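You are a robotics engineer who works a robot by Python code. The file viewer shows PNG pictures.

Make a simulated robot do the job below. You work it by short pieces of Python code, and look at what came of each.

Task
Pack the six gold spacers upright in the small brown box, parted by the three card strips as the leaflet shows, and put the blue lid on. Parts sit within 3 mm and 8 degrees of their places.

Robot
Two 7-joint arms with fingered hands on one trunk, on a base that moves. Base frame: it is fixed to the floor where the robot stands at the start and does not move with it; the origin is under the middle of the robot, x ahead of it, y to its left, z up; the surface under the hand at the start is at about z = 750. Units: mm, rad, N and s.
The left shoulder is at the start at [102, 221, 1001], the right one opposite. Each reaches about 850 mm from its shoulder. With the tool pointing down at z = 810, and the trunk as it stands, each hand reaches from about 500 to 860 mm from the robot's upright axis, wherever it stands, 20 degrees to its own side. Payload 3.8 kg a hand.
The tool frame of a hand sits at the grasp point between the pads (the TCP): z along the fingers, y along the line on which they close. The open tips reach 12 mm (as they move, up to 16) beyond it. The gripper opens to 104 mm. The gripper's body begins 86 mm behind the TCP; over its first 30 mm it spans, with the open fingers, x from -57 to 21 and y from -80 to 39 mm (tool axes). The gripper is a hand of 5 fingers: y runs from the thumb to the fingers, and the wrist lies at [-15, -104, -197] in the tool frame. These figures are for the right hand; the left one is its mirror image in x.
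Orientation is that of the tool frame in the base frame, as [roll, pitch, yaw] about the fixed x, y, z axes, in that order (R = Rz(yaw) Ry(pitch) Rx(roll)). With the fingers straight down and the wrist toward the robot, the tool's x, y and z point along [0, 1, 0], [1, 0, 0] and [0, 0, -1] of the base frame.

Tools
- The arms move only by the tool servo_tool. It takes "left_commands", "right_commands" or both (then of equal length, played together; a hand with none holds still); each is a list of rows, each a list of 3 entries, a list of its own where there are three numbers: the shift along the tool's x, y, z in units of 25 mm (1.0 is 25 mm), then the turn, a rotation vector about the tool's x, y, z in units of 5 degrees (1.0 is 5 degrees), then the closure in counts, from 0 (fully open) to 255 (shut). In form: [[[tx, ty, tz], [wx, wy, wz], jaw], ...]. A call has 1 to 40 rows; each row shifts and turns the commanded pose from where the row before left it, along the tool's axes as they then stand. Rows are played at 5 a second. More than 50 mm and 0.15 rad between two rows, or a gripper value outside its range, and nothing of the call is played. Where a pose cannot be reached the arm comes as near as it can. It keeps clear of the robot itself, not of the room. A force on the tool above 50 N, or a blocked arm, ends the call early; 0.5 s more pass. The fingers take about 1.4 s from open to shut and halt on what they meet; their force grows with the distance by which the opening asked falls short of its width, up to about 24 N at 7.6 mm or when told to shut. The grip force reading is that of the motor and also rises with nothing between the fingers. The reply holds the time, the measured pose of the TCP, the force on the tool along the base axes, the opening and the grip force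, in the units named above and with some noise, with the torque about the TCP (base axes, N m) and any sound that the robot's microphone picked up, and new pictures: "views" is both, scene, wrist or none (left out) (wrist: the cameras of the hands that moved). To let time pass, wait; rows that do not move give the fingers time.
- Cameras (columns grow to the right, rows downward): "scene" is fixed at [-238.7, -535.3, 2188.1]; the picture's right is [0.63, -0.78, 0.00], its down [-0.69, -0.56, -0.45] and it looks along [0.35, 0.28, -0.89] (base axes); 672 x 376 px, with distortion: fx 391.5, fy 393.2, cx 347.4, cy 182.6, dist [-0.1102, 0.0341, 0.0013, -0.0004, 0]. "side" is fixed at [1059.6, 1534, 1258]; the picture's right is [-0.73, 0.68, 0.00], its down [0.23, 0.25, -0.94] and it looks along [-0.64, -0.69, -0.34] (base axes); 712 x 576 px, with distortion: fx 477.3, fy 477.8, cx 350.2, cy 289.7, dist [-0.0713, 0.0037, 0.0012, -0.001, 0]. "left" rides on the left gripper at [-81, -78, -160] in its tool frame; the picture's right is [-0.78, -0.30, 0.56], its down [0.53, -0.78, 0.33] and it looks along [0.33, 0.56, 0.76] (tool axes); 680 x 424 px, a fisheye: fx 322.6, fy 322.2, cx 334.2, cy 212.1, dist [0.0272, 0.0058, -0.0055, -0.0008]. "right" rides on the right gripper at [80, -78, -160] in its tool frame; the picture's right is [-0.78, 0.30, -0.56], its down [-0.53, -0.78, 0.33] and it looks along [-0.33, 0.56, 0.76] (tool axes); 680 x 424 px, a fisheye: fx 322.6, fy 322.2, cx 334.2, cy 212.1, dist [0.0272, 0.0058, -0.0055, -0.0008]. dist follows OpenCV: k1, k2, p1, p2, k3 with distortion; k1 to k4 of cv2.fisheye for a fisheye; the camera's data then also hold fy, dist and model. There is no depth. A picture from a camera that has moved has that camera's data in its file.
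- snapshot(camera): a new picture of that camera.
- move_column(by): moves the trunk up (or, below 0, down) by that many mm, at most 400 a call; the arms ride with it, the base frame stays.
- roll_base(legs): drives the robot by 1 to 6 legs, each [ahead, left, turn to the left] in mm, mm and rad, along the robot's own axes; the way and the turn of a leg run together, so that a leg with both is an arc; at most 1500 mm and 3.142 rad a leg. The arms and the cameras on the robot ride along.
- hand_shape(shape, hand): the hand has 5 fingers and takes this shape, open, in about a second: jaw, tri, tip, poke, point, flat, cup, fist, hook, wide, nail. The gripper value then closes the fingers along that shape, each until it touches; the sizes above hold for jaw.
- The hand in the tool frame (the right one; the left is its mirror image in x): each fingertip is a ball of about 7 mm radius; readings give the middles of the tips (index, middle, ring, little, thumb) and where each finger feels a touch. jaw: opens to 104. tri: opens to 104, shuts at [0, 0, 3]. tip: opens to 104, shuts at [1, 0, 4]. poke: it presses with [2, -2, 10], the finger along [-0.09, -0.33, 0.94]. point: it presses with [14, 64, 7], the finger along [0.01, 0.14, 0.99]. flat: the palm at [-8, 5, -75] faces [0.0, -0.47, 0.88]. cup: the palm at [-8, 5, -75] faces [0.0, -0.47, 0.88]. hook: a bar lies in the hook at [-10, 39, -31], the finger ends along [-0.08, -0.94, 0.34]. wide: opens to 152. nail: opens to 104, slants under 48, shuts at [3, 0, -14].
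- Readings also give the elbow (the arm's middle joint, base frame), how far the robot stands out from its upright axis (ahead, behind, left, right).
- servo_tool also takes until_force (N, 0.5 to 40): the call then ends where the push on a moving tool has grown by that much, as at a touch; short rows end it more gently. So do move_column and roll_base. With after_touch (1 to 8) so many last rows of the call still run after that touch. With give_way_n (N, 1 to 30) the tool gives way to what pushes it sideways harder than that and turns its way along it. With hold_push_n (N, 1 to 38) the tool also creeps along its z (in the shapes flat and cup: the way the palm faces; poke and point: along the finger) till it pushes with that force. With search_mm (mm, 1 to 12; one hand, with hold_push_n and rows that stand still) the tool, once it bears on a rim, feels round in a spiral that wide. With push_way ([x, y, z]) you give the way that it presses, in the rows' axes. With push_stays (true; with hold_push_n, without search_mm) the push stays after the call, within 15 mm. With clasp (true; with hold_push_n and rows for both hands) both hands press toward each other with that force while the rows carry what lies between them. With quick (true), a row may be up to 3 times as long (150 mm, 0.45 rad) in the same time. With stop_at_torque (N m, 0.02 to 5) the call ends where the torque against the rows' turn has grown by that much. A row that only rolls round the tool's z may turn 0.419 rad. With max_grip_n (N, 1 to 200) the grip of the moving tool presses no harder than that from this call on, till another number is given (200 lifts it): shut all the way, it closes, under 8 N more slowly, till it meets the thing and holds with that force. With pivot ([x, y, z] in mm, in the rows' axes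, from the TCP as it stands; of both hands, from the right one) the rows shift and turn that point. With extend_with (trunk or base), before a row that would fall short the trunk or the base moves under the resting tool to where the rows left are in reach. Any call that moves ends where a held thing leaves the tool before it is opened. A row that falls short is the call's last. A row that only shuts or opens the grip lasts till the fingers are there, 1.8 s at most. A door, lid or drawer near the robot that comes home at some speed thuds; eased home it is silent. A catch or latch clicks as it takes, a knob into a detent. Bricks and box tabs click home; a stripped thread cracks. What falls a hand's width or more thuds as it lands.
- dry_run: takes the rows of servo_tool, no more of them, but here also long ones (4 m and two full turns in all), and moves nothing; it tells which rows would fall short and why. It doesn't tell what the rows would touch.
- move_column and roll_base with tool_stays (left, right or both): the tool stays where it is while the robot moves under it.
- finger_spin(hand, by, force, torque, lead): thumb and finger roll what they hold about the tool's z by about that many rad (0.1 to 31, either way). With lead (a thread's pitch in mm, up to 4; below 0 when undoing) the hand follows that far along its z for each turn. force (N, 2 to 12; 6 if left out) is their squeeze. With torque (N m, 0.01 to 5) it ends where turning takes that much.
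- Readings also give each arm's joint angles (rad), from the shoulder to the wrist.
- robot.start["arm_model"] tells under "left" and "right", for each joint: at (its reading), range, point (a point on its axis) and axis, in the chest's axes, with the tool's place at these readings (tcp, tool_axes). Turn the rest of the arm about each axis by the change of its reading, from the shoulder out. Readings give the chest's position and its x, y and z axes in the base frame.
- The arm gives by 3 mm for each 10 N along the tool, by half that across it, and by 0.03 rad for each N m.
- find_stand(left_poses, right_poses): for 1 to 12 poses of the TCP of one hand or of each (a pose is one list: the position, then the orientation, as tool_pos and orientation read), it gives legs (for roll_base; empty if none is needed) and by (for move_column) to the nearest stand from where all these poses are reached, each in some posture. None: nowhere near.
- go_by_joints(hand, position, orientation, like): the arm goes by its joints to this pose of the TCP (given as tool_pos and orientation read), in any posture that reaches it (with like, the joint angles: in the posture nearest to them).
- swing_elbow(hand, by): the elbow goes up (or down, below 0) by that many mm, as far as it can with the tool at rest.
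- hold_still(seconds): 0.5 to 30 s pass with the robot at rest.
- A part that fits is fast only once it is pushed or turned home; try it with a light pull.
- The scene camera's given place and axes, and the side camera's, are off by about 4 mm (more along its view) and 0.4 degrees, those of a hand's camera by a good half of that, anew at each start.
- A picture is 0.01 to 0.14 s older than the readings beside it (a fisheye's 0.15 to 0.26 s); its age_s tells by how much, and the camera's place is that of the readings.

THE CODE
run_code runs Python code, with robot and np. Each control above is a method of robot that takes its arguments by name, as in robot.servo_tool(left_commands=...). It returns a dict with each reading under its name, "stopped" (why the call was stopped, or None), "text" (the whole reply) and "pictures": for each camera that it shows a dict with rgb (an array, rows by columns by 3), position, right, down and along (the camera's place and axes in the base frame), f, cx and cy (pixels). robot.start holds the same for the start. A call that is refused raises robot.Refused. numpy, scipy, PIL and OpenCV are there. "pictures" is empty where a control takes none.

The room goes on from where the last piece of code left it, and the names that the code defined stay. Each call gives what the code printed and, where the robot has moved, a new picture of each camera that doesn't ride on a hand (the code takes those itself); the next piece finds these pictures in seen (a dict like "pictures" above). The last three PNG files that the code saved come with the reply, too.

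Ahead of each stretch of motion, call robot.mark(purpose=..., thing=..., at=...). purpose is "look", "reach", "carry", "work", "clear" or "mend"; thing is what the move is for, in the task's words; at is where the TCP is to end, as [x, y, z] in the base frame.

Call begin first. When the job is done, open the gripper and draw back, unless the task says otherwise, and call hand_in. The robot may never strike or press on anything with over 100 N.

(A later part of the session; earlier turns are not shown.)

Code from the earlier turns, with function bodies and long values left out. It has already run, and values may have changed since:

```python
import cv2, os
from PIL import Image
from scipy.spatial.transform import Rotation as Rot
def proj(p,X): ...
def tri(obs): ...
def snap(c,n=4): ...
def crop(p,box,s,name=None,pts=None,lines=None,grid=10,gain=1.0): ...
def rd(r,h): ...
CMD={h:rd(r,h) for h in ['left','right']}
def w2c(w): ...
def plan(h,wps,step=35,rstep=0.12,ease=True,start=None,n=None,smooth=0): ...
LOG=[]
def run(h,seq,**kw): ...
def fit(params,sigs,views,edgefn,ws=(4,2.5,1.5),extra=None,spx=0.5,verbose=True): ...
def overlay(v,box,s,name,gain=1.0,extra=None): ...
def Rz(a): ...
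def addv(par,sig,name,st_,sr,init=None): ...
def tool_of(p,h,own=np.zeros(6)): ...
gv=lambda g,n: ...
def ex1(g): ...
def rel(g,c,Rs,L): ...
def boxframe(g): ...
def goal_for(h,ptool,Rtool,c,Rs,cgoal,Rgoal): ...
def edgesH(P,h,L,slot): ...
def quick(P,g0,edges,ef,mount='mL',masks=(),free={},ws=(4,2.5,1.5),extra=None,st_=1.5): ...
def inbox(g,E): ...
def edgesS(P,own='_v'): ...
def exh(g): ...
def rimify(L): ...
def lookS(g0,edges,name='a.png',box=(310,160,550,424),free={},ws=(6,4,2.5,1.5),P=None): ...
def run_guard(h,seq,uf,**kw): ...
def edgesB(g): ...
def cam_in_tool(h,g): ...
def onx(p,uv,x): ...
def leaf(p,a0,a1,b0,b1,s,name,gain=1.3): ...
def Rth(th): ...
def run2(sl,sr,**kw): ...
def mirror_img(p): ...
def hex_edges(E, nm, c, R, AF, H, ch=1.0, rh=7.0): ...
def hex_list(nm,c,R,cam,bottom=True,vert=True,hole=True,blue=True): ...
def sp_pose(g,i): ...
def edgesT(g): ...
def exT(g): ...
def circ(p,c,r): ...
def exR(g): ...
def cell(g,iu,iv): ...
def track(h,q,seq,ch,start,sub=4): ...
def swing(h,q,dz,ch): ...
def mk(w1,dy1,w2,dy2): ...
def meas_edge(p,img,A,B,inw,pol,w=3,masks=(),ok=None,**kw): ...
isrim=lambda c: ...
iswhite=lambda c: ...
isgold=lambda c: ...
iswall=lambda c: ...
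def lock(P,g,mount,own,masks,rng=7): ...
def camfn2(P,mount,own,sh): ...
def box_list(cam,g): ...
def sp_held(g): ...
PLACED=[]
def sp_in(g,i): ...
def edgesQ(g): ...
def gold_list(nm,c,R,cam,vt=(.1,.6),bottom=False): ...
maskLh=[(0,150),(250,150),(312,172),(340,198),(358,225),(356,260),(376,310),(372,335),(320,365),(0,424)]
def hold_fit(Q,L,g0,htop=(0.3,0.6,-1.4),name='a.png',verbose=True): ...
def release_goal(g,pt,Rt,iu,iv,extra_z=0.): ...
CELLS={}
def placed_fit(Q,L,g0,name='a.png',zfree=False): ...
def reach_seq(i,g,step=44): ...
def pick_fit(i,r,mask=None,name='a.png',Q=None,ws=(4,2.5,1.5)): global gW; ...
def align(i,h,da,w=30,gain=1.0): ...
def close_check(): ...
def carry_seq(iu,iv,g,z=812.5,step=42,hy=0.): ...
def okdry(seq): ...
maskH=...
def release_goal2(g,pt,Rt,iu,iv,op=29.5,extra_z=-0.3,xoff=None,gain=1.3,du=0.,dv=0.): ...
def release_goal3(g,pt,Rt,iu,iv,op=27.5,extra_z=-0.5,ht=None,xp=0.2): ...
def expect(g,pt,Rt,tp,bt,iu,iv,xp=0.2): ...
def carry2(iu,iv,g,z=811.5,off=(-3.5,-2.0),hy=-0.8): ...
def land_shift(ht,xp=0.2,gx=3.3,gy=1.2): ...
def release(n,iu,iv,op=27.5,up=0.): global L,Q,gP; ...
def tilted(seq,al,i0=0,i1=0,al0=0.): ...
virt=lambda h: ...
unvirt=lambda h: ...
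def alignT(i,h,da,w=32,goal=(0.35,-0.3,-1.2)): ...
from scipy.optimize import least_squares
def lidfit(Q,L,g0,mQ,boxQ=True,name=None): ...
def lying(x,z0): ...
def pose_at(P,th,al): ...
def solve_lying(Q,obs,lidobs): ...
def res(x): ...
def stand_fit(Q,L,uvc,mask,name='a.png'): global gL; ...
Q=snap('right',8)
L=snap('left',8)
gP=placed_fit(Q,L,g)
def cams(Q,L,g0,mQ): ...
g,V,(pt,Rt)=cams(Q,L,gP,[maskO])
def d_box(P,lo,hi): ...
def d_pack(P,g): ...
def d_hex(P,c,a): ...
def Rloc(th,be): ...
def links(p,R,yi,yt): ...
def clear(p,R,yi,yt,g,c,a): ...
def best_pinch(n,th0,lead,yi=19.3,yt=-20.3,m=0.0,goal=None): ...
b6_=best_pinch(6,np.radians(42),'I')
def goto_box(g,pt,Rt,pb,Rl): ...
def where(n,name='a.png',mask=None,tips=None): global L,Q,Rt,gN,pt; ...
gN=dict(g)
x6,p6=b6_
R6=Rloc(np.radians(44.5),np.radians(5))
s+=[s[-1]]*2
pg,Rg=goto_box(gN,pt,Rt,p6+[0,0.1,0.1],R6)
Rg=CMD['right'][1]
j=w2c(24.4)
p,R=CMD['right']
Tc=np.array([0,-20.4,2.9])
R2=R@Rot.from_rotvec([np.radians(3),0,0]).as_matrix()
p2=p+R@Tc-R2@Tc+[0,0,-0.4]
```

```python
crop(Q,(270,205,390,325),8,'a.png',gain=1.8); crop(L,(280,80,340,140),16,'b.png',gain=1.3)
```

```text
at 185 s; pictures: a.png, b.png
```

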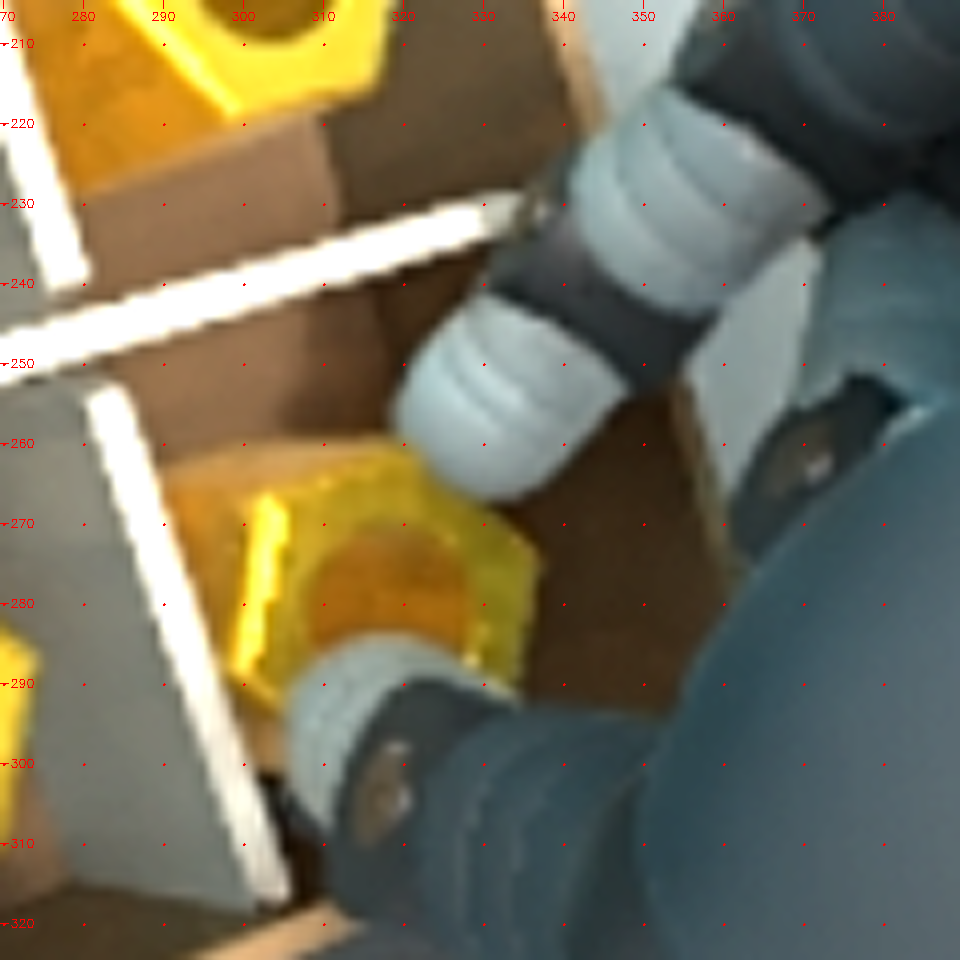

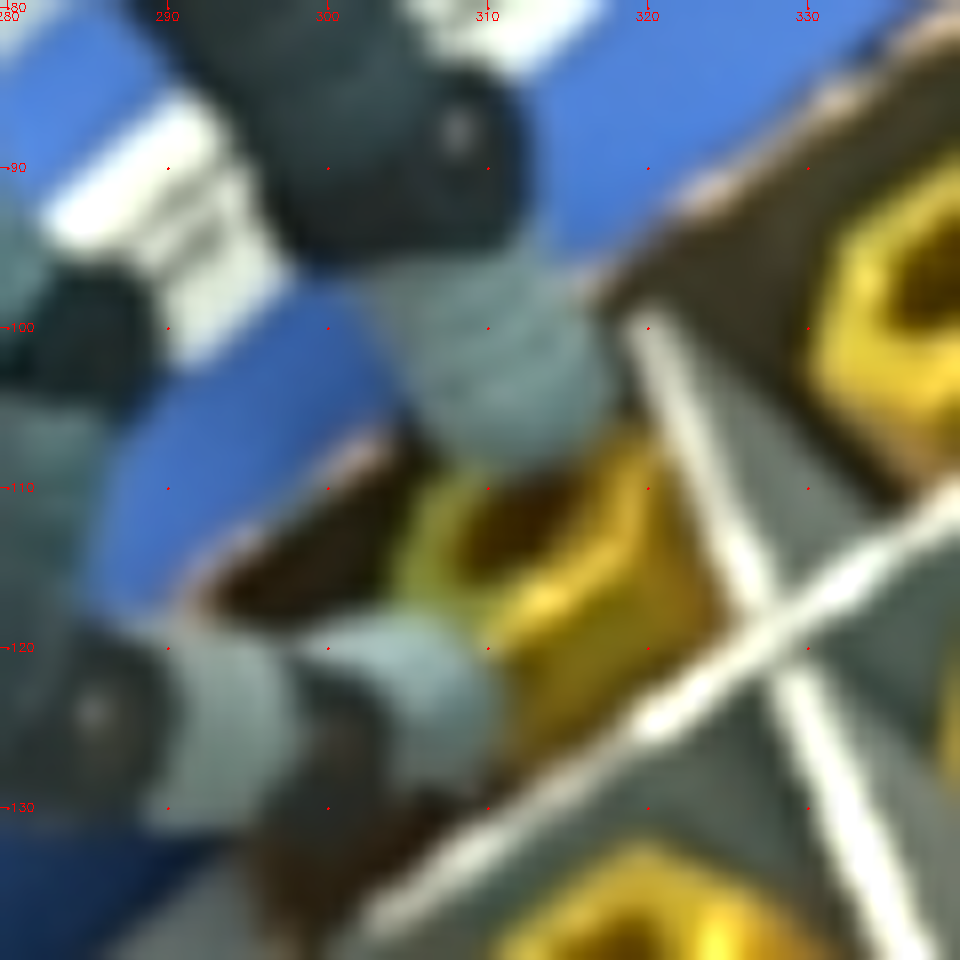

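```python
g,V,(pt,Rt)=cams(Q,L,gN,[maskH]); o,Rb=boxframe(g)
def hexpose(x):
    Rs=Rot.from_rotvec([x[3],x[4],0]).as_matrix()@Rz(x[5]); c=np.array(x[:3])
    vt=lambda an,d:c+Rs@np.array([13.5*np.cos(np.radians(an)),13.5*np.sin(np.radians(an)),-d])
    return c,Rs,vt
def dline(q,A,B,uv):
    a,b=proj(q,o+Rb@A),proj(q,o+Rb@B); t=(b-a)/np.linalg.norm(b-a); return np.array([t[0]*(uv[1]-a[1])-t[1]*(uv[0]-a[0])])
def res(x):
    c,Rs,vt=hexpose(x); r=[]
    for an,uv in [(0,(337,274)),(60,(320,260.3)),(120,(301.3,266)),(180,(297.5,289)),(300,(334.3,293))]: r.append((proj(V[0]['q'],o+Rb@vt(an,.7))-uv)/0.6)
    for an,uv in [(120,(319,115)),(180,(320,105.5)),(0,(303.7,117)),(300,(306,108.5))]: r.append((proj(V[1]['q'],o+Rb@vt(an,.7))-uv)/0.8)
    r.append((proj(V[0]['q'],o+Rb@c)-(318.2,280.5))/0.8)
    r.append(dline(V[0]['q'],vt(60,1),vt(60,39),(307,259.7))/0.5); r.append(dline(V[0]['q'],vt(60,39),vt(120,39),(292,262.3))/0.7)
    r.append(dline(V[1]['q'],vt(120,1),vt(120,39),(324.5,119.5))/0.7)
    r.append([(min(vt(a,39.1)[2] for a in range(0,360,60))+40.7)/0.7])
    return np.concatenate(r)
so=least_squares(res,[17,-50.5,-1,0.05,-0.08,0]); c,Rs,vt=hexpose(so.x); print(so.x.round(3),so.fun.round(1))
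print('top',c.round(1),'foot',(c-Rs[:,2]*39.1).round(1),'tilt',np.degrees(np.arccos(Rs[2,2])).round(1))
ln=[(o+Rb@vt(a,d),o+Rb@vt(a+60,d)) for a in range(0,360,60) for d in (.7,39)]+[(o+Rb@vt(a,.7),o+Rb@vt(a,39)) for a in range(0,360,60)]
crop(V[0]['q'],(270,225,370,325),9,'a.png',lines=ln,gain=1.8,grid=0); crop(V[1]['q'],(290,90,340,140),18,'b.png',lines=ln,gain=1.3,grid=0)
pb=Rb.T@(pt-o); Rl=Rb.T@Rt; r=LOG[-1]
print('touch',[(pb+Rl@np.array(r['right_touch'][k])).round(1) for k in (0,4)],'tips',[(pb+Rl@np.array(r['right_fingertips'][k])).round(1) for k in (0,4)])
```

```text
[ 1.5320e+01 -5.0159e+01  2.1700e-01  4.1000e-02 -1.1800e-01  5.8000e-02] [-0.8 -2.   1.5 -2.4 -0.2  1.1  0.3  0.5 -1.4  2.4 -0.3 -1.4  1.2  0.6
 -0.2  0.5 -0.1  1.5 -0.2  0.6 -0.2  0.9 -1.4  0.7]
top [ 15.3 -50.2   0.2] foot [ 19.9 -48.6 -38.6] tilt 7.2
touch [array([ 25.4, -41.3,  -3.3]), array([ 10.3, -61. ,  -5.9])] tips [array([ 30.2, -38. ,  -3. ]), array([ 10.8, -58.2,   1.9])]
at 185 s; pictures: a.png, b.png
```

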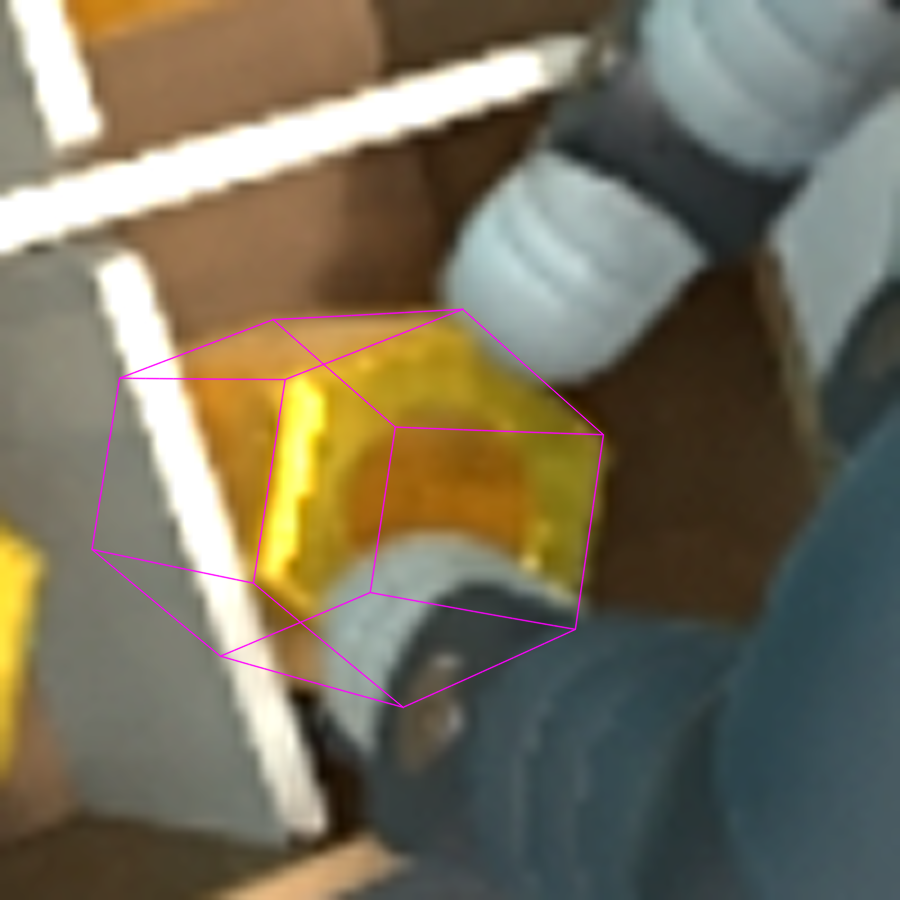

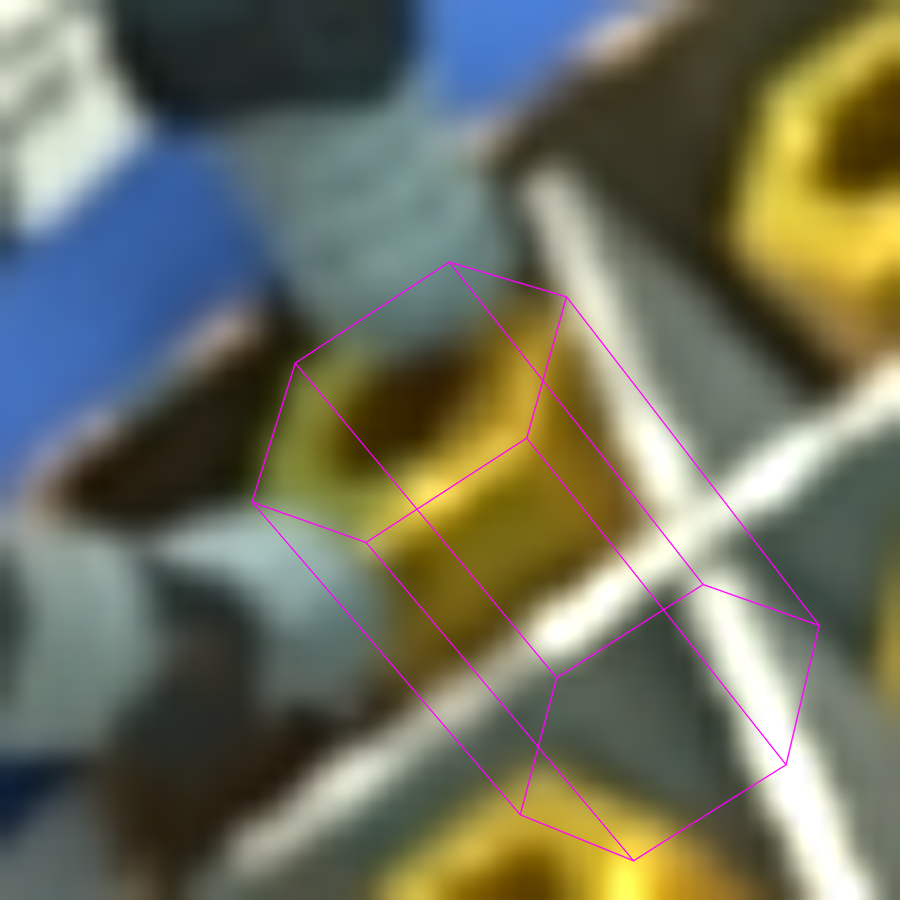

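```python
for nm,a,b in [('index',(329.8,256.5),(305.3,123.5)),('thumb',(317.8,296.3),(311.7,103))]:
    X,e=tri([(V[0]['q'],np.array(a,float)),(V[1]['q'],np.array(b,float))]); print(nm,'box',(Rb.T@(X-o)).round(1),'tool',(Rt.T@(X-pt)).round(1),e)
for r in LOG[-12:]: print(r['t'],r.get('right_touch'),r['right_fingertips'][0],r['right_fingertips'][4],r['right_grip_force'])
print(robot.start['text'][:6000])
```

```text
index box [ 29.1 -38.6  -0.6] tool [ 1.1 12.   1.7] [array([ 0.7, -0.1]), array([ 0.4, -0.1])]
thumb box [  9.5 -57.8   5.5] tool [  1.2 -16.1  -0.5] [array([ 0.1, -0. ]), array([ 0.1, -0. ])]
163.6 [[-0.9, 11.1, 2.3], None, None, None, [0.8, -13.9, 2.2]] [-0.5, 15.4, 2.6] [-0.5, -19.6, 3.5] 7.7
166.6 [[-1.1, 12.0, 3.1], None, None, None, [-1.3, -14.1, 2.9]] [-0.5, 15.4, 2.6] [-0.1, -19.1, 3.4] 7.6
168.6 None [0.2, 30.4, 4.6] [0.3, -31.9, 3.3] 0.0
172.4 None [0.2, 24.8, 3.6] [0.5, -25.4, 3.3] 0.0
174.3 [[0.6, 11.3, 4.1], None, None, None, [-0.2, -13.5, 3.4]] [-0.5, 15.8, 3.8] [1.0, -17.8, 3.6] 7.6
177.3 [[0.0, 10.7, 3.9], None, None, None, [-0.1, -13.0, 2.8]] [-0.5, 15.8, 3.8] [1.0, -17.8, 3.6] 8.2
178.2 [[0.3, 11.4, 4.2], None, None, None, [-0.3, -12.8, 2.4]] [-0.5, 15.8, 3.8] [1.0, -17.8, 3.6] 7.7
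178.7 [[0.2, 11.0, 3.5], None, None, None, [1.1, -13.2, 2.5]] [-0.5, 15.8, 3.8] [0.7, -18.3, 3.1] 8.3
180.2 None [-0.5, 20.4, 4.7] [-0.2, -22.4, 4.1] 0.1
181.7 None [1.9, 19.2, 4.7] [-1.3, -20.4, 2.9] 0.1
183.2 [None, None, None, None, [4.3, -23.3, 11.8]] [-0.2, 19.3, 3.5] [-1.3, -20.4, 2.9] 0.1
184.8 [[1.8, 7.9, 5.0], None, None, None, [-1.6, -16.1, 11.0]] [0.8, 13.5, 3.9] [0.0, -14.9, 2.9] 4.8
t: 0.0
left_tool_pos: [494.9, -51.5, 1010.0]
left_orientation: [3.14, -0.001, 1.57]
left_ft_force: [-0.7, -0.2, 0.1]
left_ft_torque: [0.0, -0.02, 0.02]
left_gripper_width: 103.6
left_grip_force: 0.2
left_shape: jaw
left_fingertips: [[-5.4, 58.2, 3.3], [10.8, 58.6, 4.4], [28.5, 60.1, -0.8], [43.3, 56.3, -18.4], [-0.1, -58.7, 2.5]]
left_joint angles: [2.016, 0.192, -1.068, 1.775, 1.089, -2.011, 1.339]
left_elbow: [391.8, 252.9, 1053.6]
right_tool_pos: [342.1, -497.7, 1019.4]
right_orientation: [-3.141, 0.0, 1.572]
right_ft_force: [1.1, -0.3, -0.2]
right_ft_torque: [0.01, -0.01, -0.01]
right_gripper_width: 103.6
right_grip_force: 0.0
right_shape: jaw
right_fingertips: [[5.3, 57.9, 2.8], [-11.2, 59.3, 4.4], [-28.5, 58.5, 0.0], [-43.4, 56.8, -18.8], [0.8, -58.9, 2.6]]
right_joint angles: [0.0, 1.208, 1.401, 1.995, 1.543, -2.011, 0.073]
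right_elbow: [80.0, -503.9, 927.7]
trunk travel left (down, up): [-100.0, 356.0]
robot x, y, heading: [2.1, 0.7, -0.002]
stands out: [570.0, 320.0, 315.0, 560.0]
chest position: [64.7, 0.4, 1012.1]
chest axes: [[0.9459, 0.0, -0.3245], [0.0, 1.0, 0.0001], [0.3245, -0.0001, 0.9459]]
at 185 s; pictures: none, as the robot has not moved
```

```python
p,R=CMD['right']; mv=Rb@np.array([3.0,1.3,0])
robot.mark(purpose='mend',thing='gold spacer 6',at=(p+mv+[0,0,3]).tolist())
r=run('right',[(p+[0,0,1.8]+0.1*mv,R,255),(p+[0,0,3]+0.5*mv,R,255)]+[(p+[0,0,3]+mv,R,255)]*3)
Q=snap('right',8); L=snap('left',8)
g,V,(pt,Rt)=cams(Q,L,gN,[maskH]); o,Rb=boxframe(g); print('tcp',(Rb.T@(pt-o)).round(1),'box',g['bx'],g['by'],g['ba'])
c0,Rs0,vt0=hexpose(so.x+np.r_[3,1.3,1,0,0,0])
ln=[(o+Rb@vt0(a,d),o+Rb@vt0(a+60,d)) for a in range(0,360,60) for d in (.7,39)]
crop(V[0]['q'],(270,225,370,325),9,'a.png',lines=ln,gain=1.8); crop(V[1]['q'],(290,90,340,140),18,'b.png',lines=ln,gain=1.3)
```

```text
right t 186.4 stopped stopped in row 5 (right hand): the held thing left the tool; the commanded pose is now the measured one pos [ 383.2 -239.3  805.1] ori [-3.004, 0.008, 2.011] err [ 3.1 -1.   0.9] F [0.0, 0.9, 0.4] T [-0.02, 0.01, 0.02] w 6.8 gf 4.8
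  tips [[2.2, 4.8, 2.9], [-8.5, -3.1, -56.0], [-25.1, -4.7, -63.8], [-35.8, -6.5, -69.2], [1.3, -7.2, 1.7]] q [2.096, 0.382, -1.742, 1.831, 1.269, -1.176, 1.103] elbow [240.3, -599.5, 1055.4] {'left_mean force': [-0.24, 0.41, 0.13], 'right_mean force': [0.42, 0.09, 0.16]}
t: 186.4
left_tool_pos: [434.5, 9.2, 883.5]
left_orientation: [3.139, 0.0, -0.28]
left_ft_force: [-0.5, -0.4, -0.2]
left_mean force: [-0.24, 0.41, 0.13]
left_ft_torque: [0.0, -0.04, 0.02]
left_gripper_width: 38.7
left_grip_force: 0.1
left_shape: tri
left_fingertips: [[-9.6, 27.4, 3.8], [9.1, 26.8, 4.6], [24.8, -6.7, -55.3], [36.9, -8.1, -62.1], [0.4, -28.5, 3.1]]
left_joint angles: [1.724, 0.904, -1.03, 1.164, 1.984, -1.88, -1.442]
left_elbow: [164.1, 137.0, 983.4]
right_tool_pos: [383.2, -239.3, 805.1]
right_orientation: [-3.004, 0.008, 2.011]
right_ft_force: [0.0, 0.9, 0.4]
right_mean force: [0.42, 0.09, 0.16]
right_ft_torque: [-0.02, 0.01, 0.02]
right_gripper_width: 6.8
right_grip_force: 4.8
right_shape: tip
right_fingertips: [[2.2, 4.8, 2.9], [-8.5, -3.1, -56.0], [-25.1, -4.7, -63.8], [-35.8, -6.5, -69.2], [1.3, -7.2, 1.7]]
right_joint angles: [2.096, 0.382, -1.742, 1.831, 1.269, -1.176, 1.103]
right_elbow: [240.3, -599.5, 1055.4]
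right joints allow a turn about the tool's z of: [2.094, -2.443]
trunk travel left (down, up): [-102.0, 354.0]
robot x, y, heading: [-137.6, -296.2, -0.004]
stands out: [667.0, 362.0, 502.0, 362.0]
chest position: [-75.3, -297.9, 1016.6]
chest axes: [[0.9472, -0.0022, -0.3207], [0.0023, 1.0, -0.0001], [0.3207, -0.0007, 0.9472]]
stopped in row 5 (right hand): the held thing left the tool; the commanded pose is now the measured one
tcp [ 25.4 -45.8   5.5] box 373.70659124301085 -184.8510707448038 -0.33996024913672457
at 186 s; pictures: scene, side, a.png, b.png
```

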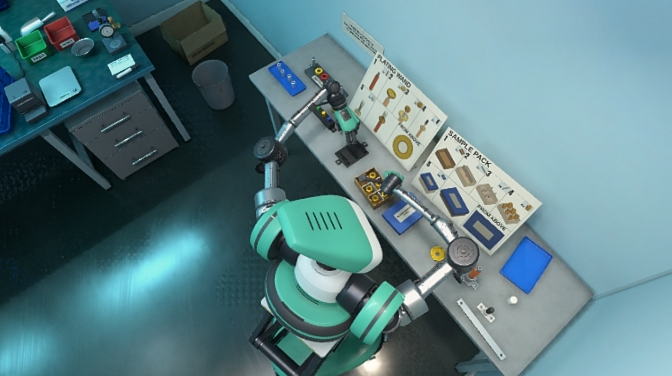

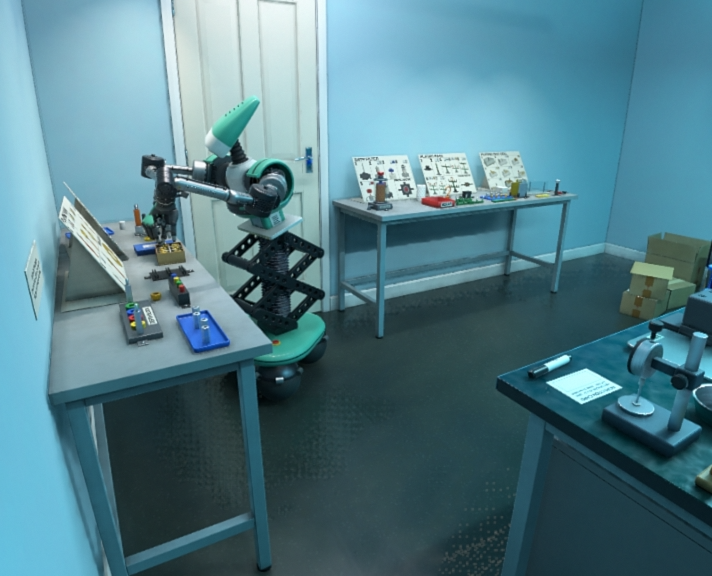

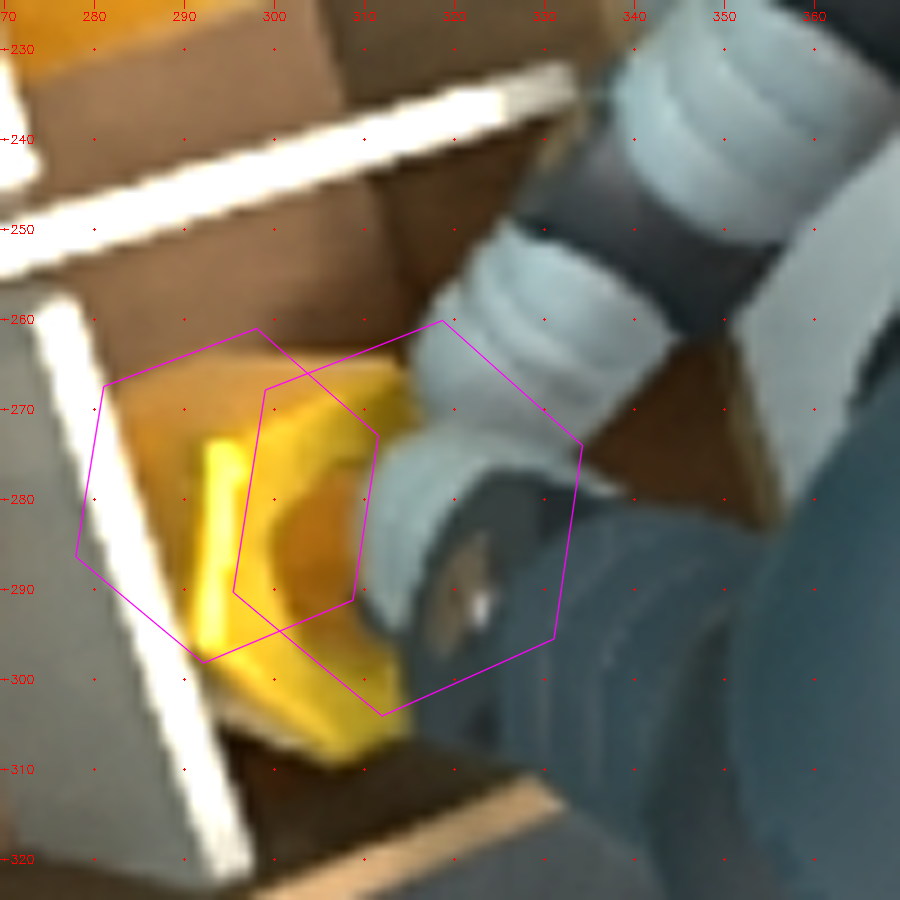

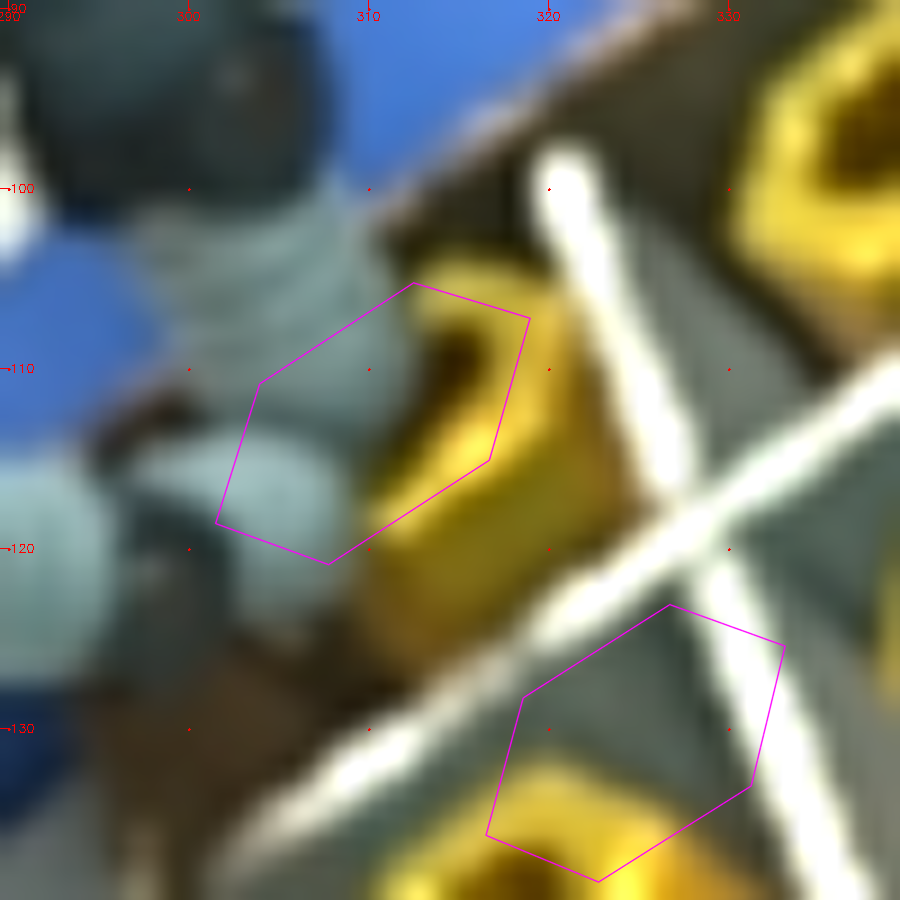

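```python
pm,Rm=rd(LOG[-1],'right'); CMD['right']=(CMD['right'][0]+[1.5,0,0],CMD['right'][1])
p,R=CMD['right']
robot.mark(purpose='mend',thing='gold spacer 6',at=(p+[0,0,12]).tolist())
r=run('right',[(p+[0,0,2],R,255),(p+[0,0,5],R,255),(p+[0,0,9],R,255),(p+[0,0,12],R,w2c(9)),(p+[0,0,12],R,w2c(9)),(p+[0,0,12],R,w2c(9))])
gN.update(ku6=20.5,kv6=-48.3)
maskC=[(314,262),(322,243),(340,218),(365,185),(420,150),(680,150),(680,424),(480,424),(447,333),(370,350),(340,330),(312,312),(304,288),(310,272)]
pb,Rl=where(6,mask=maskC)
```

```text
right t 187.3 stopped stopped in row 2 (right hand): the held thing left the tool; the commanded pose is now the measured one pos [ 383.3 -239.6  805.4] ori [-3.004, 0.008, 2.011] err [  1.7  -1.3 -10.8] F [0.9, -0.7, -0.6] T [-0.02, 0.0, 0.02] w 3.3 gf 4.6
  tips [[1.3, 9.6, 3.8], [-9.5, -4.2, -47.1], [-25.2, -7.8, -55.1], [-37.3, -8.5, -61.6], [-0.2, -5.4, 2.1]] q [2.094, 0.384, -1.738, 1.831, 1.271, -1.178, 1.101] elbow [240.4, -600.2, 1054.8] {}
t: 187.3
left_tool_pos: [434.6, 9.1, 883.4]
left_orientation: [3.139, 0.0, -0.28]
left_ft_force: [0.2, -0.5, -0.5]
left_ft_torque: [0.01, -0.01, 0.04]
left_gripper_width: 38.7
left_grip_force: 0.1
left_shape: tri
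left_fingertips: [[-9.6, 27.4, 3.8], [9.1, 26.8, 4.6], [24.8, -6.7, -55.3], [36.9, -8.1, -62.1], [0.4, -28.5, 3.1]]
left_joint angles: [1.724, 0.904, -1.03, 1.164, 1.984, -1.88, -1.442]
left_elbow: [164.1, 137.0, 983.4]
right_tool_pos: [383.3, -239.6, 805.4]
right_orientation: [-3.004, 0.008, 2.011]
right_ft_force: [0.9, -0.7, -0.6]
right_ft_torque: [-0.02, 0.0, 0.02]
right_gripper_width: 3.3
right_grip_force: 4.6
right_shape: tip
right_fingertips: [[1.3, 9.6, 3.8], [-9.5, -4.2, -47.1], [-25.2, -7.8, -55.1], [-37.3, -8.5, -61.6], [-0.2, -5.4, 2.1]]
right_joint angles: [2.094, 0.384, -1.738, 1.831, 1.271, -1.178, 1.101]
right_elbow: [240.4, -600.2, 1054.8]
right joints allow a turn about the tool's z of: [2.094, -2.443]
trunk travel left (down, up): [-102.0, 354.0]
robot x, y, heading: [-137.6, -296.2, -0.004]
stands out: [667.0, 362.0, 501.0, 363.0]
chest position: [-75.2, -297.9, 1016.6]
chest axes: [[0.9471, -0.0022, -0.3209], [0.0023, 1.0, -0.0001], [0.3209, -0.0007, 0.9471]]
stopped in row 2 (right hand): the held thing left the tool; the commanded pose is now the measured one
box 373.8 -184.9 -0.339 | spacer 6 off -5.4 -1.8 turn 4.9 | tcp [ 25.4 -46.    7.8] theta 44.6 tool-CMD [ 0.8  1.5 -9.7]
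index [ 31.7 -39.7   2.4] thumb [ 21.2 -49.9   5.8] {'I_spacer': -0.9, 'T_spacer': -0.1}
at 187 s; pictures: scene, side, a.png
```

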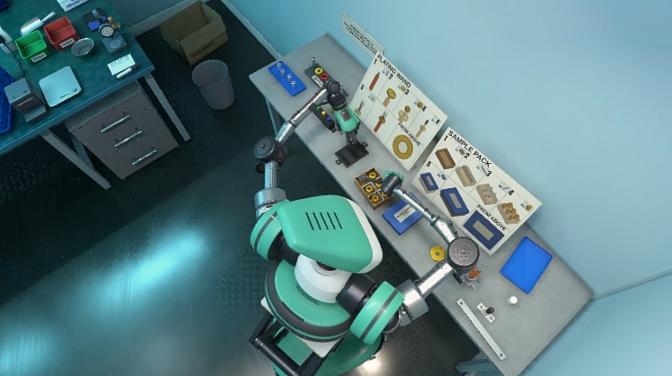

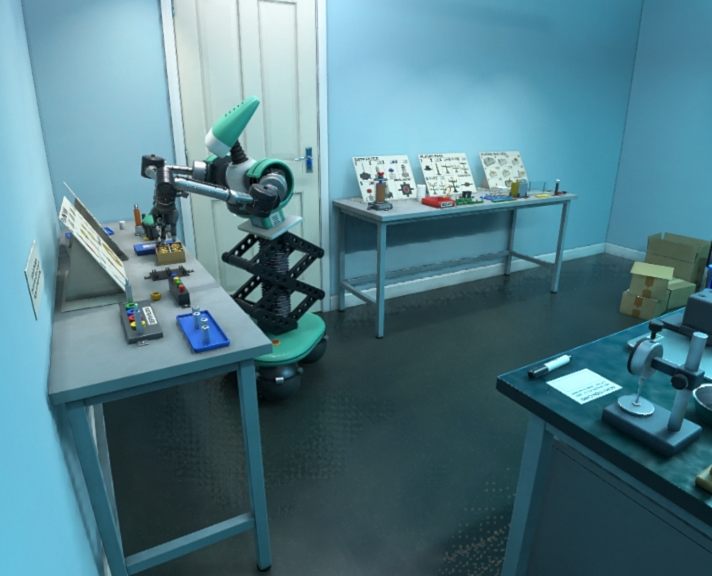

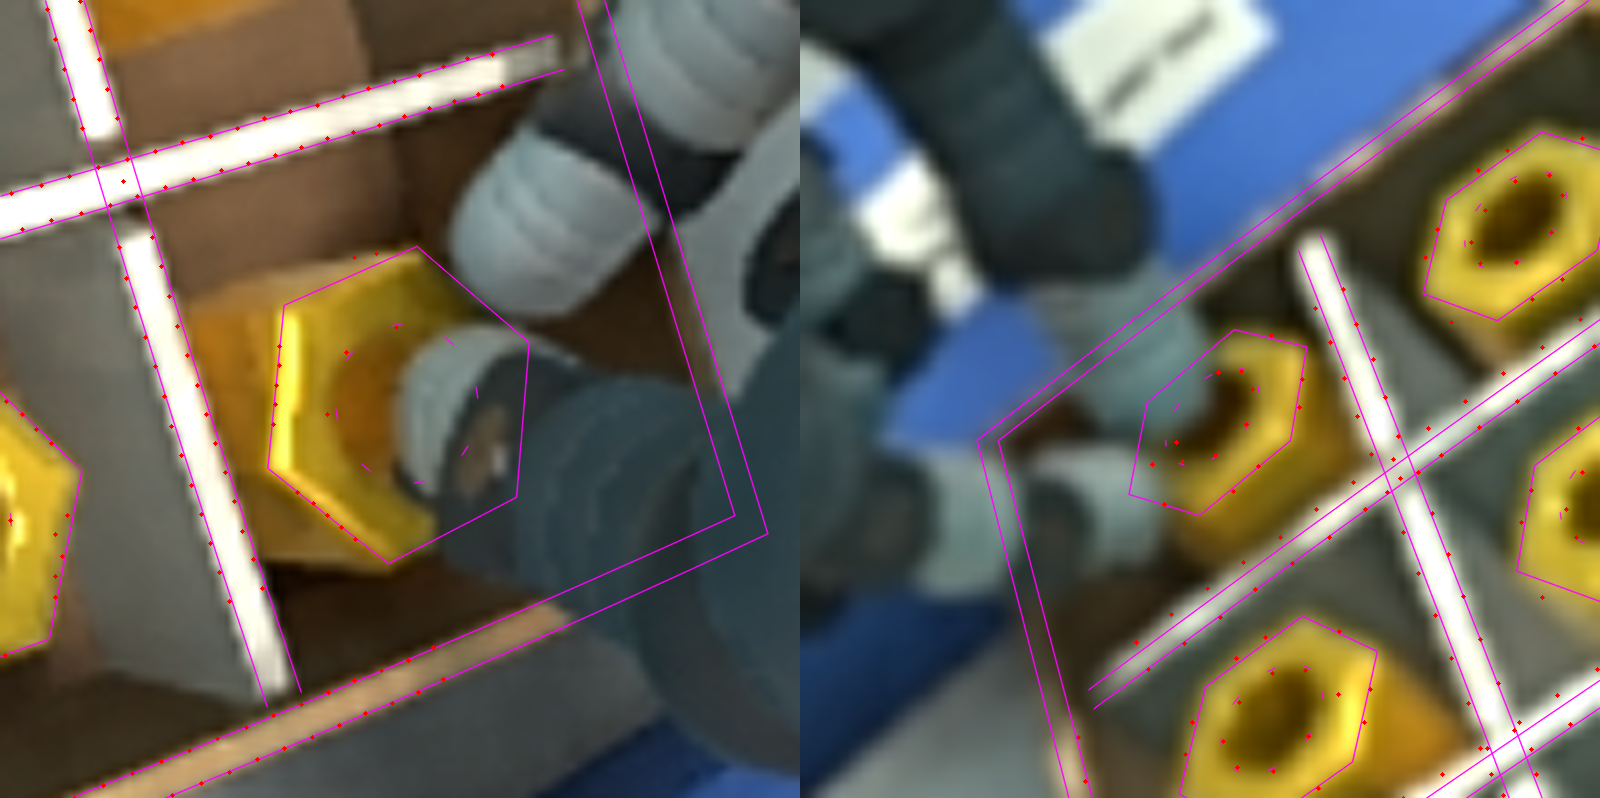

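```python
pm,Rm=rd(LOG[-1],'right'); CMD['right']=(pm,CMD['right'][1]); p,R=CMD['right']; j=w2c(9)
robot.mark(purpose='mend',thing='gold spacer 6',at=(p+[0,0,11]).tolist())
r=run('right',[(p+[0,0,2],R,j),(p+[0,0,6],R,j),(p+[0,0,11],R,j),(p+[0,0,11],R,j),(p+[0,0,11],R,j)])
gN.update(ku6=20.5,kv6=-48.3)
pb,Rl=where(6,mask=maskC)
```

```text
right t 188.5 stopped None pos [ 382.8 -239.1  814.9] ori [-3.004, 0.008, 2.011] err [-0.5  0.5 -1.5] F [-0.6, 0.6, -0.3] T [-0.01, -0.01, 0.0] w 10.1 gf 0.0
  tips [[1.0, 11.3, 3.5], [-8.8, -3.4, -47.3], [-24.6, -7.7, -55.1], [-36.2, -7.8, -61.9], [-0.1, -12.1, 2.3]] q [2.108, 0.384, -1.721, 1.829, 1.29, -1.196, 1.091] elbow [237.1, -604.1, 1058.4] {'left_mean force': [-0.04, -0.09, 0.01], 'right_mean force': [0.35, 0.06, -0.08]}
box 373.6 -185.0 -0.339 | spacer 6 off -5.3 -2.0 turn 6.6 | tcp [ 25.2 -45.9  17.2] theta 44.6 tool-CMD [-1.2  2.9 -0.6]
index [ 32.7 -38.4  11.5] thumb [ 16.2 -54.5  16.1] {}
at 189 s; pictures: scene, side, a.png
```

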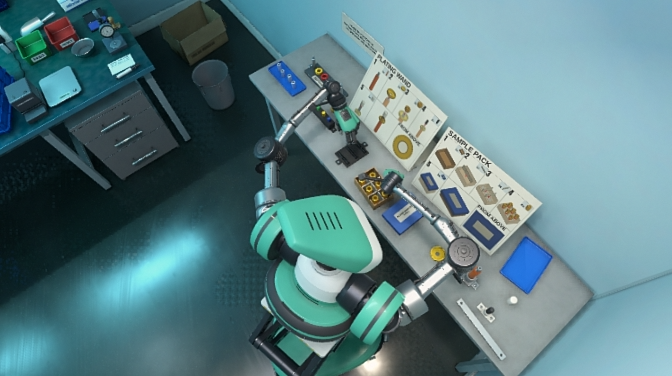

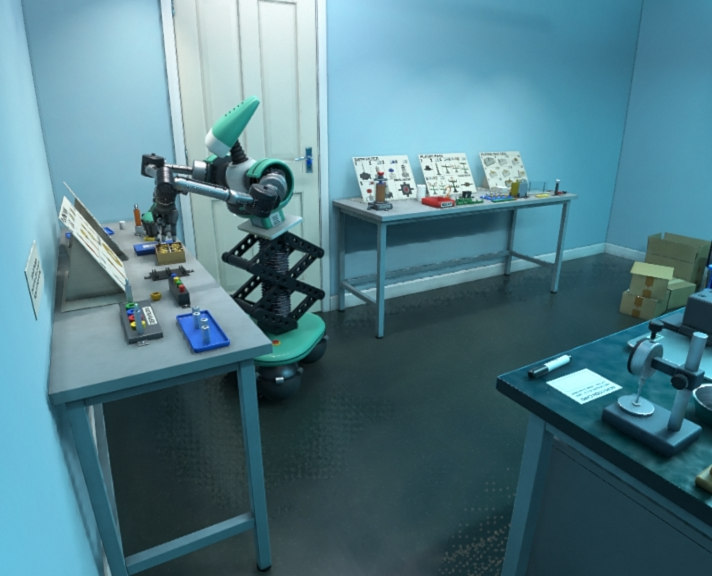

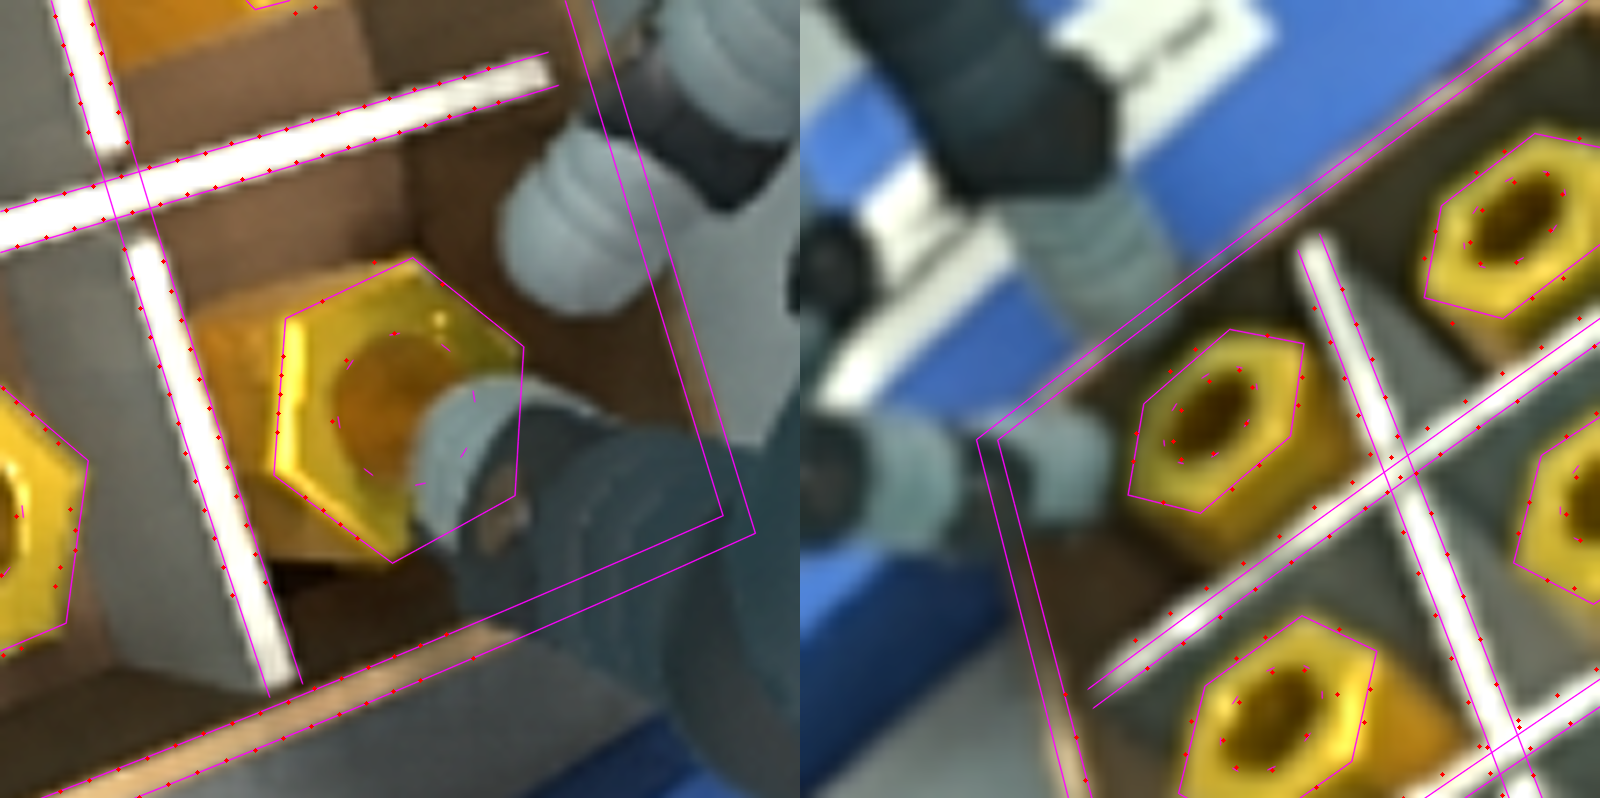

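```python
def thumb_goal(n,ang,back,z,th,be,Tc):
    c=np.array([gN['ku%d'%n],gN['kv%d'%n]]); Tb=np.r_[c+back*np.array([np.cos(ang),np.sin(ang)]),z]; Rl=Rloc(th,be)
    return Tb-Rl@np.array(Tc),Rl
a6v=gN['ka6']-np.pi/6+np.pi
pbg,Rlg=thumb_goal(6,a6v,14.7,12.5,np.radians(14),np.radians(-15),(0.2,-23,2.8))
pg,Rg=goto_box(gN,pt,Rt,pbg,Rlg)
s=[(a,b,w2c(30)) for a,b,c in plan('right',[(pg,Rg,None)],step=10,rstep=0.13)]; s+=[s[-1]]*2
assert okdry(s)
robot.mark(purpose='mend',thing='gold spacer 6',at=pg.tolist())
r=run('right',s)
pb,Rl=where(6,mask=maskH); print(pbg.round(1))
```

```text
right t 190.9 stopped None pos [ 380.2 -239.8  820.6] ori [2.879, 0.001, 1.48] err [-2.7 -0.6  0.2] F [-0.4, 0.4, 0.4] T [-0.03, -0.03, 0.01] w 30.1 gf 0.0
  tips [[0.3, 21.8, 4.0], [-8.8, -3.4, -47.3], [-24.6, -7.7, -55.1], [-36.2, -7.8, -61.9], [0.2, -23.1, 2.5]] q [2.166, 0.225, -1.834, 2.005, 0.859, -1.576, 1.944] elbow [245.5, -553.5, 1071.3] {'left_mean force': [0.27, 0.35, 0.07], 'right_mean force': [-0.27, -0.14, -0.31]}
box 373.4 -185.2 -0.337 | spacer 6 off -5.5 -2.0 turn 4.5 | tcp [ 25.2 -46.9  22.3] theta 14.1 tool-CMD [-1.1  1.4  0.6]
index [ 46.7 -41.4  24. ] thumb [  4.2 -52.   13.7] {}
[ 24.6 -45.7  21.2]
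at 191 s; pictures: scene, side, a.png
```

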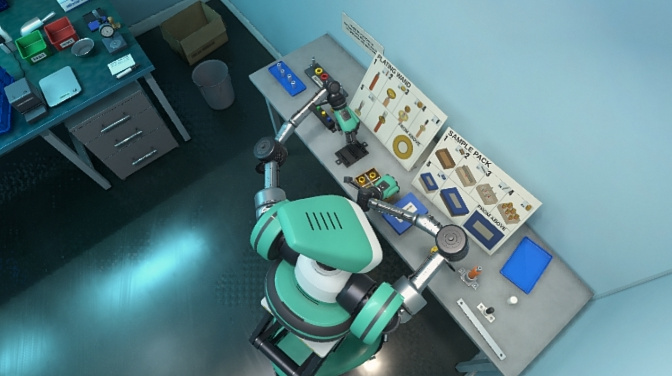

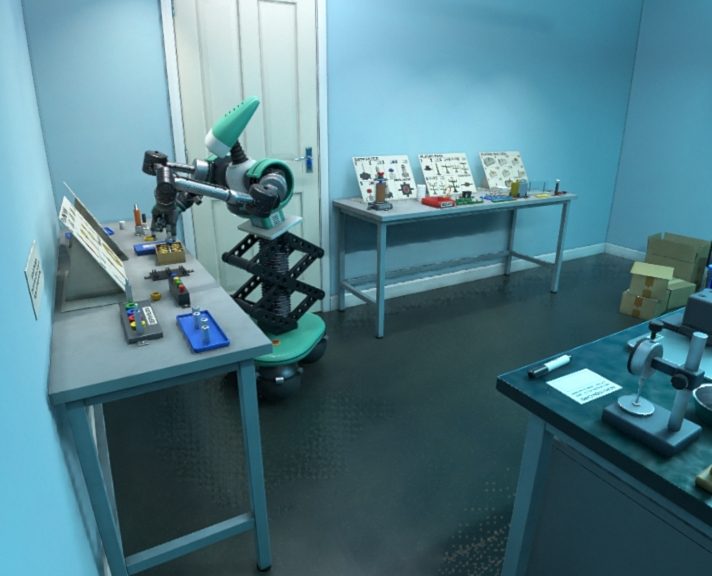

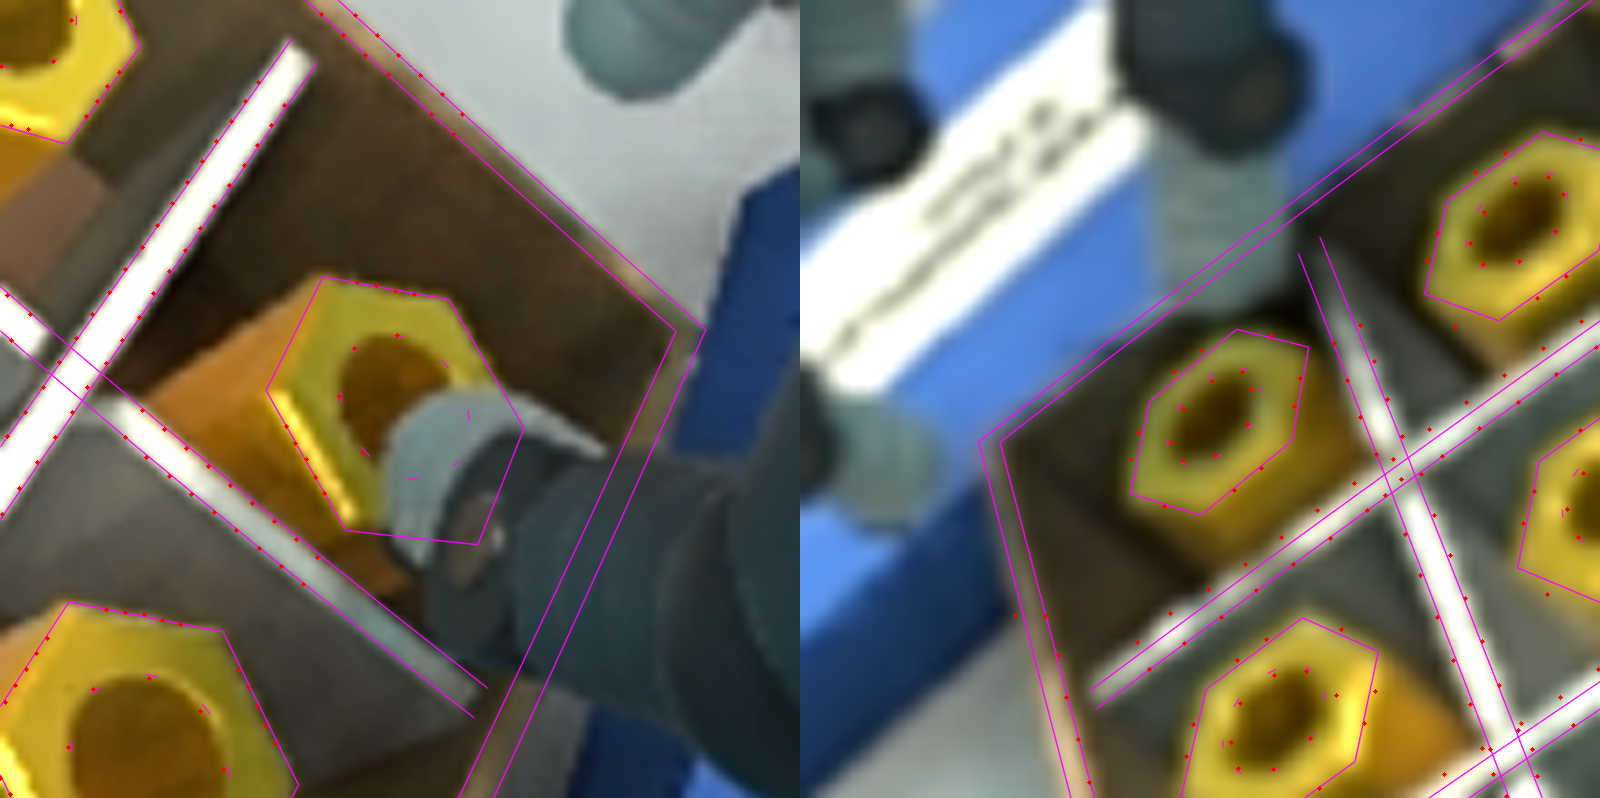

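```python
o,Rb=boxframe(gN); p,R=CMD['right']; j=w2c(30)
pg=p+Rb@np.array([3.5-4.2,-50.4+52.0,2.8-13.7])
robot.mark(purpose='mend',thing='gold spacer 6',at=pg.tolist())
r=run('right',[(pg+[0,0,6],R,j),(pg+[0,0,2.5],R,j),(pg+[0,0,0.7],R,j)]+[(pg,R,j)]*3)
pb,Rl=where(6,mask=maskH)
if r.get('right_touch'): print('touch',[(pb+Rl@np.array(t)).round(1) for t in r['right_touch'] if t])
```

```text
right t 192.2 stopped None pos [ 379.3 -236.3  809.7] ori [2.881, 0.0, 1.48] err [-3.4  1.2  0.2] F [-0.6, -0.2, 2.2] T [0.02, 0.07, -0.02] w 30.8 gf 0.0
  tips [[0.3, 21.8, 4.0], [-8.8, -3.4, -47.3], [-24.6, -7.7, -55.1], [-36.2, -7.8, -61.9], [0.1, -22.2, 3.3]] q [2.145, 0.211, -1.848, 1.997, 0.84, -1.574, 1.958] elbow [245.6, -555.6, 1068.8] {'left_mean force': [-0.1, 0.23, 0.2], 'right_mean force': [0.01, -0.66, 2.44], 'right_touch': [None, None, None, None, [4.2, -25.0, 12.1]]}
box 373.5 -185.4 -0.336 | spacer 6 off -5.7 -2.0 turn 6.2 | tcp [ 23.3 -44.8  11.9] theta 14.2 tool-CMD [-2.1  2.2  1. ]
index [ 44.7 -39.2  13.5] thumb [  3.1 -49.7   3.5] {'T_long': 0.6, 'T_spacer': -2.2}
touch [array([  1.8, -45.9,  -6.2])]
at 192 s; pictures: scene, side, a.png
```

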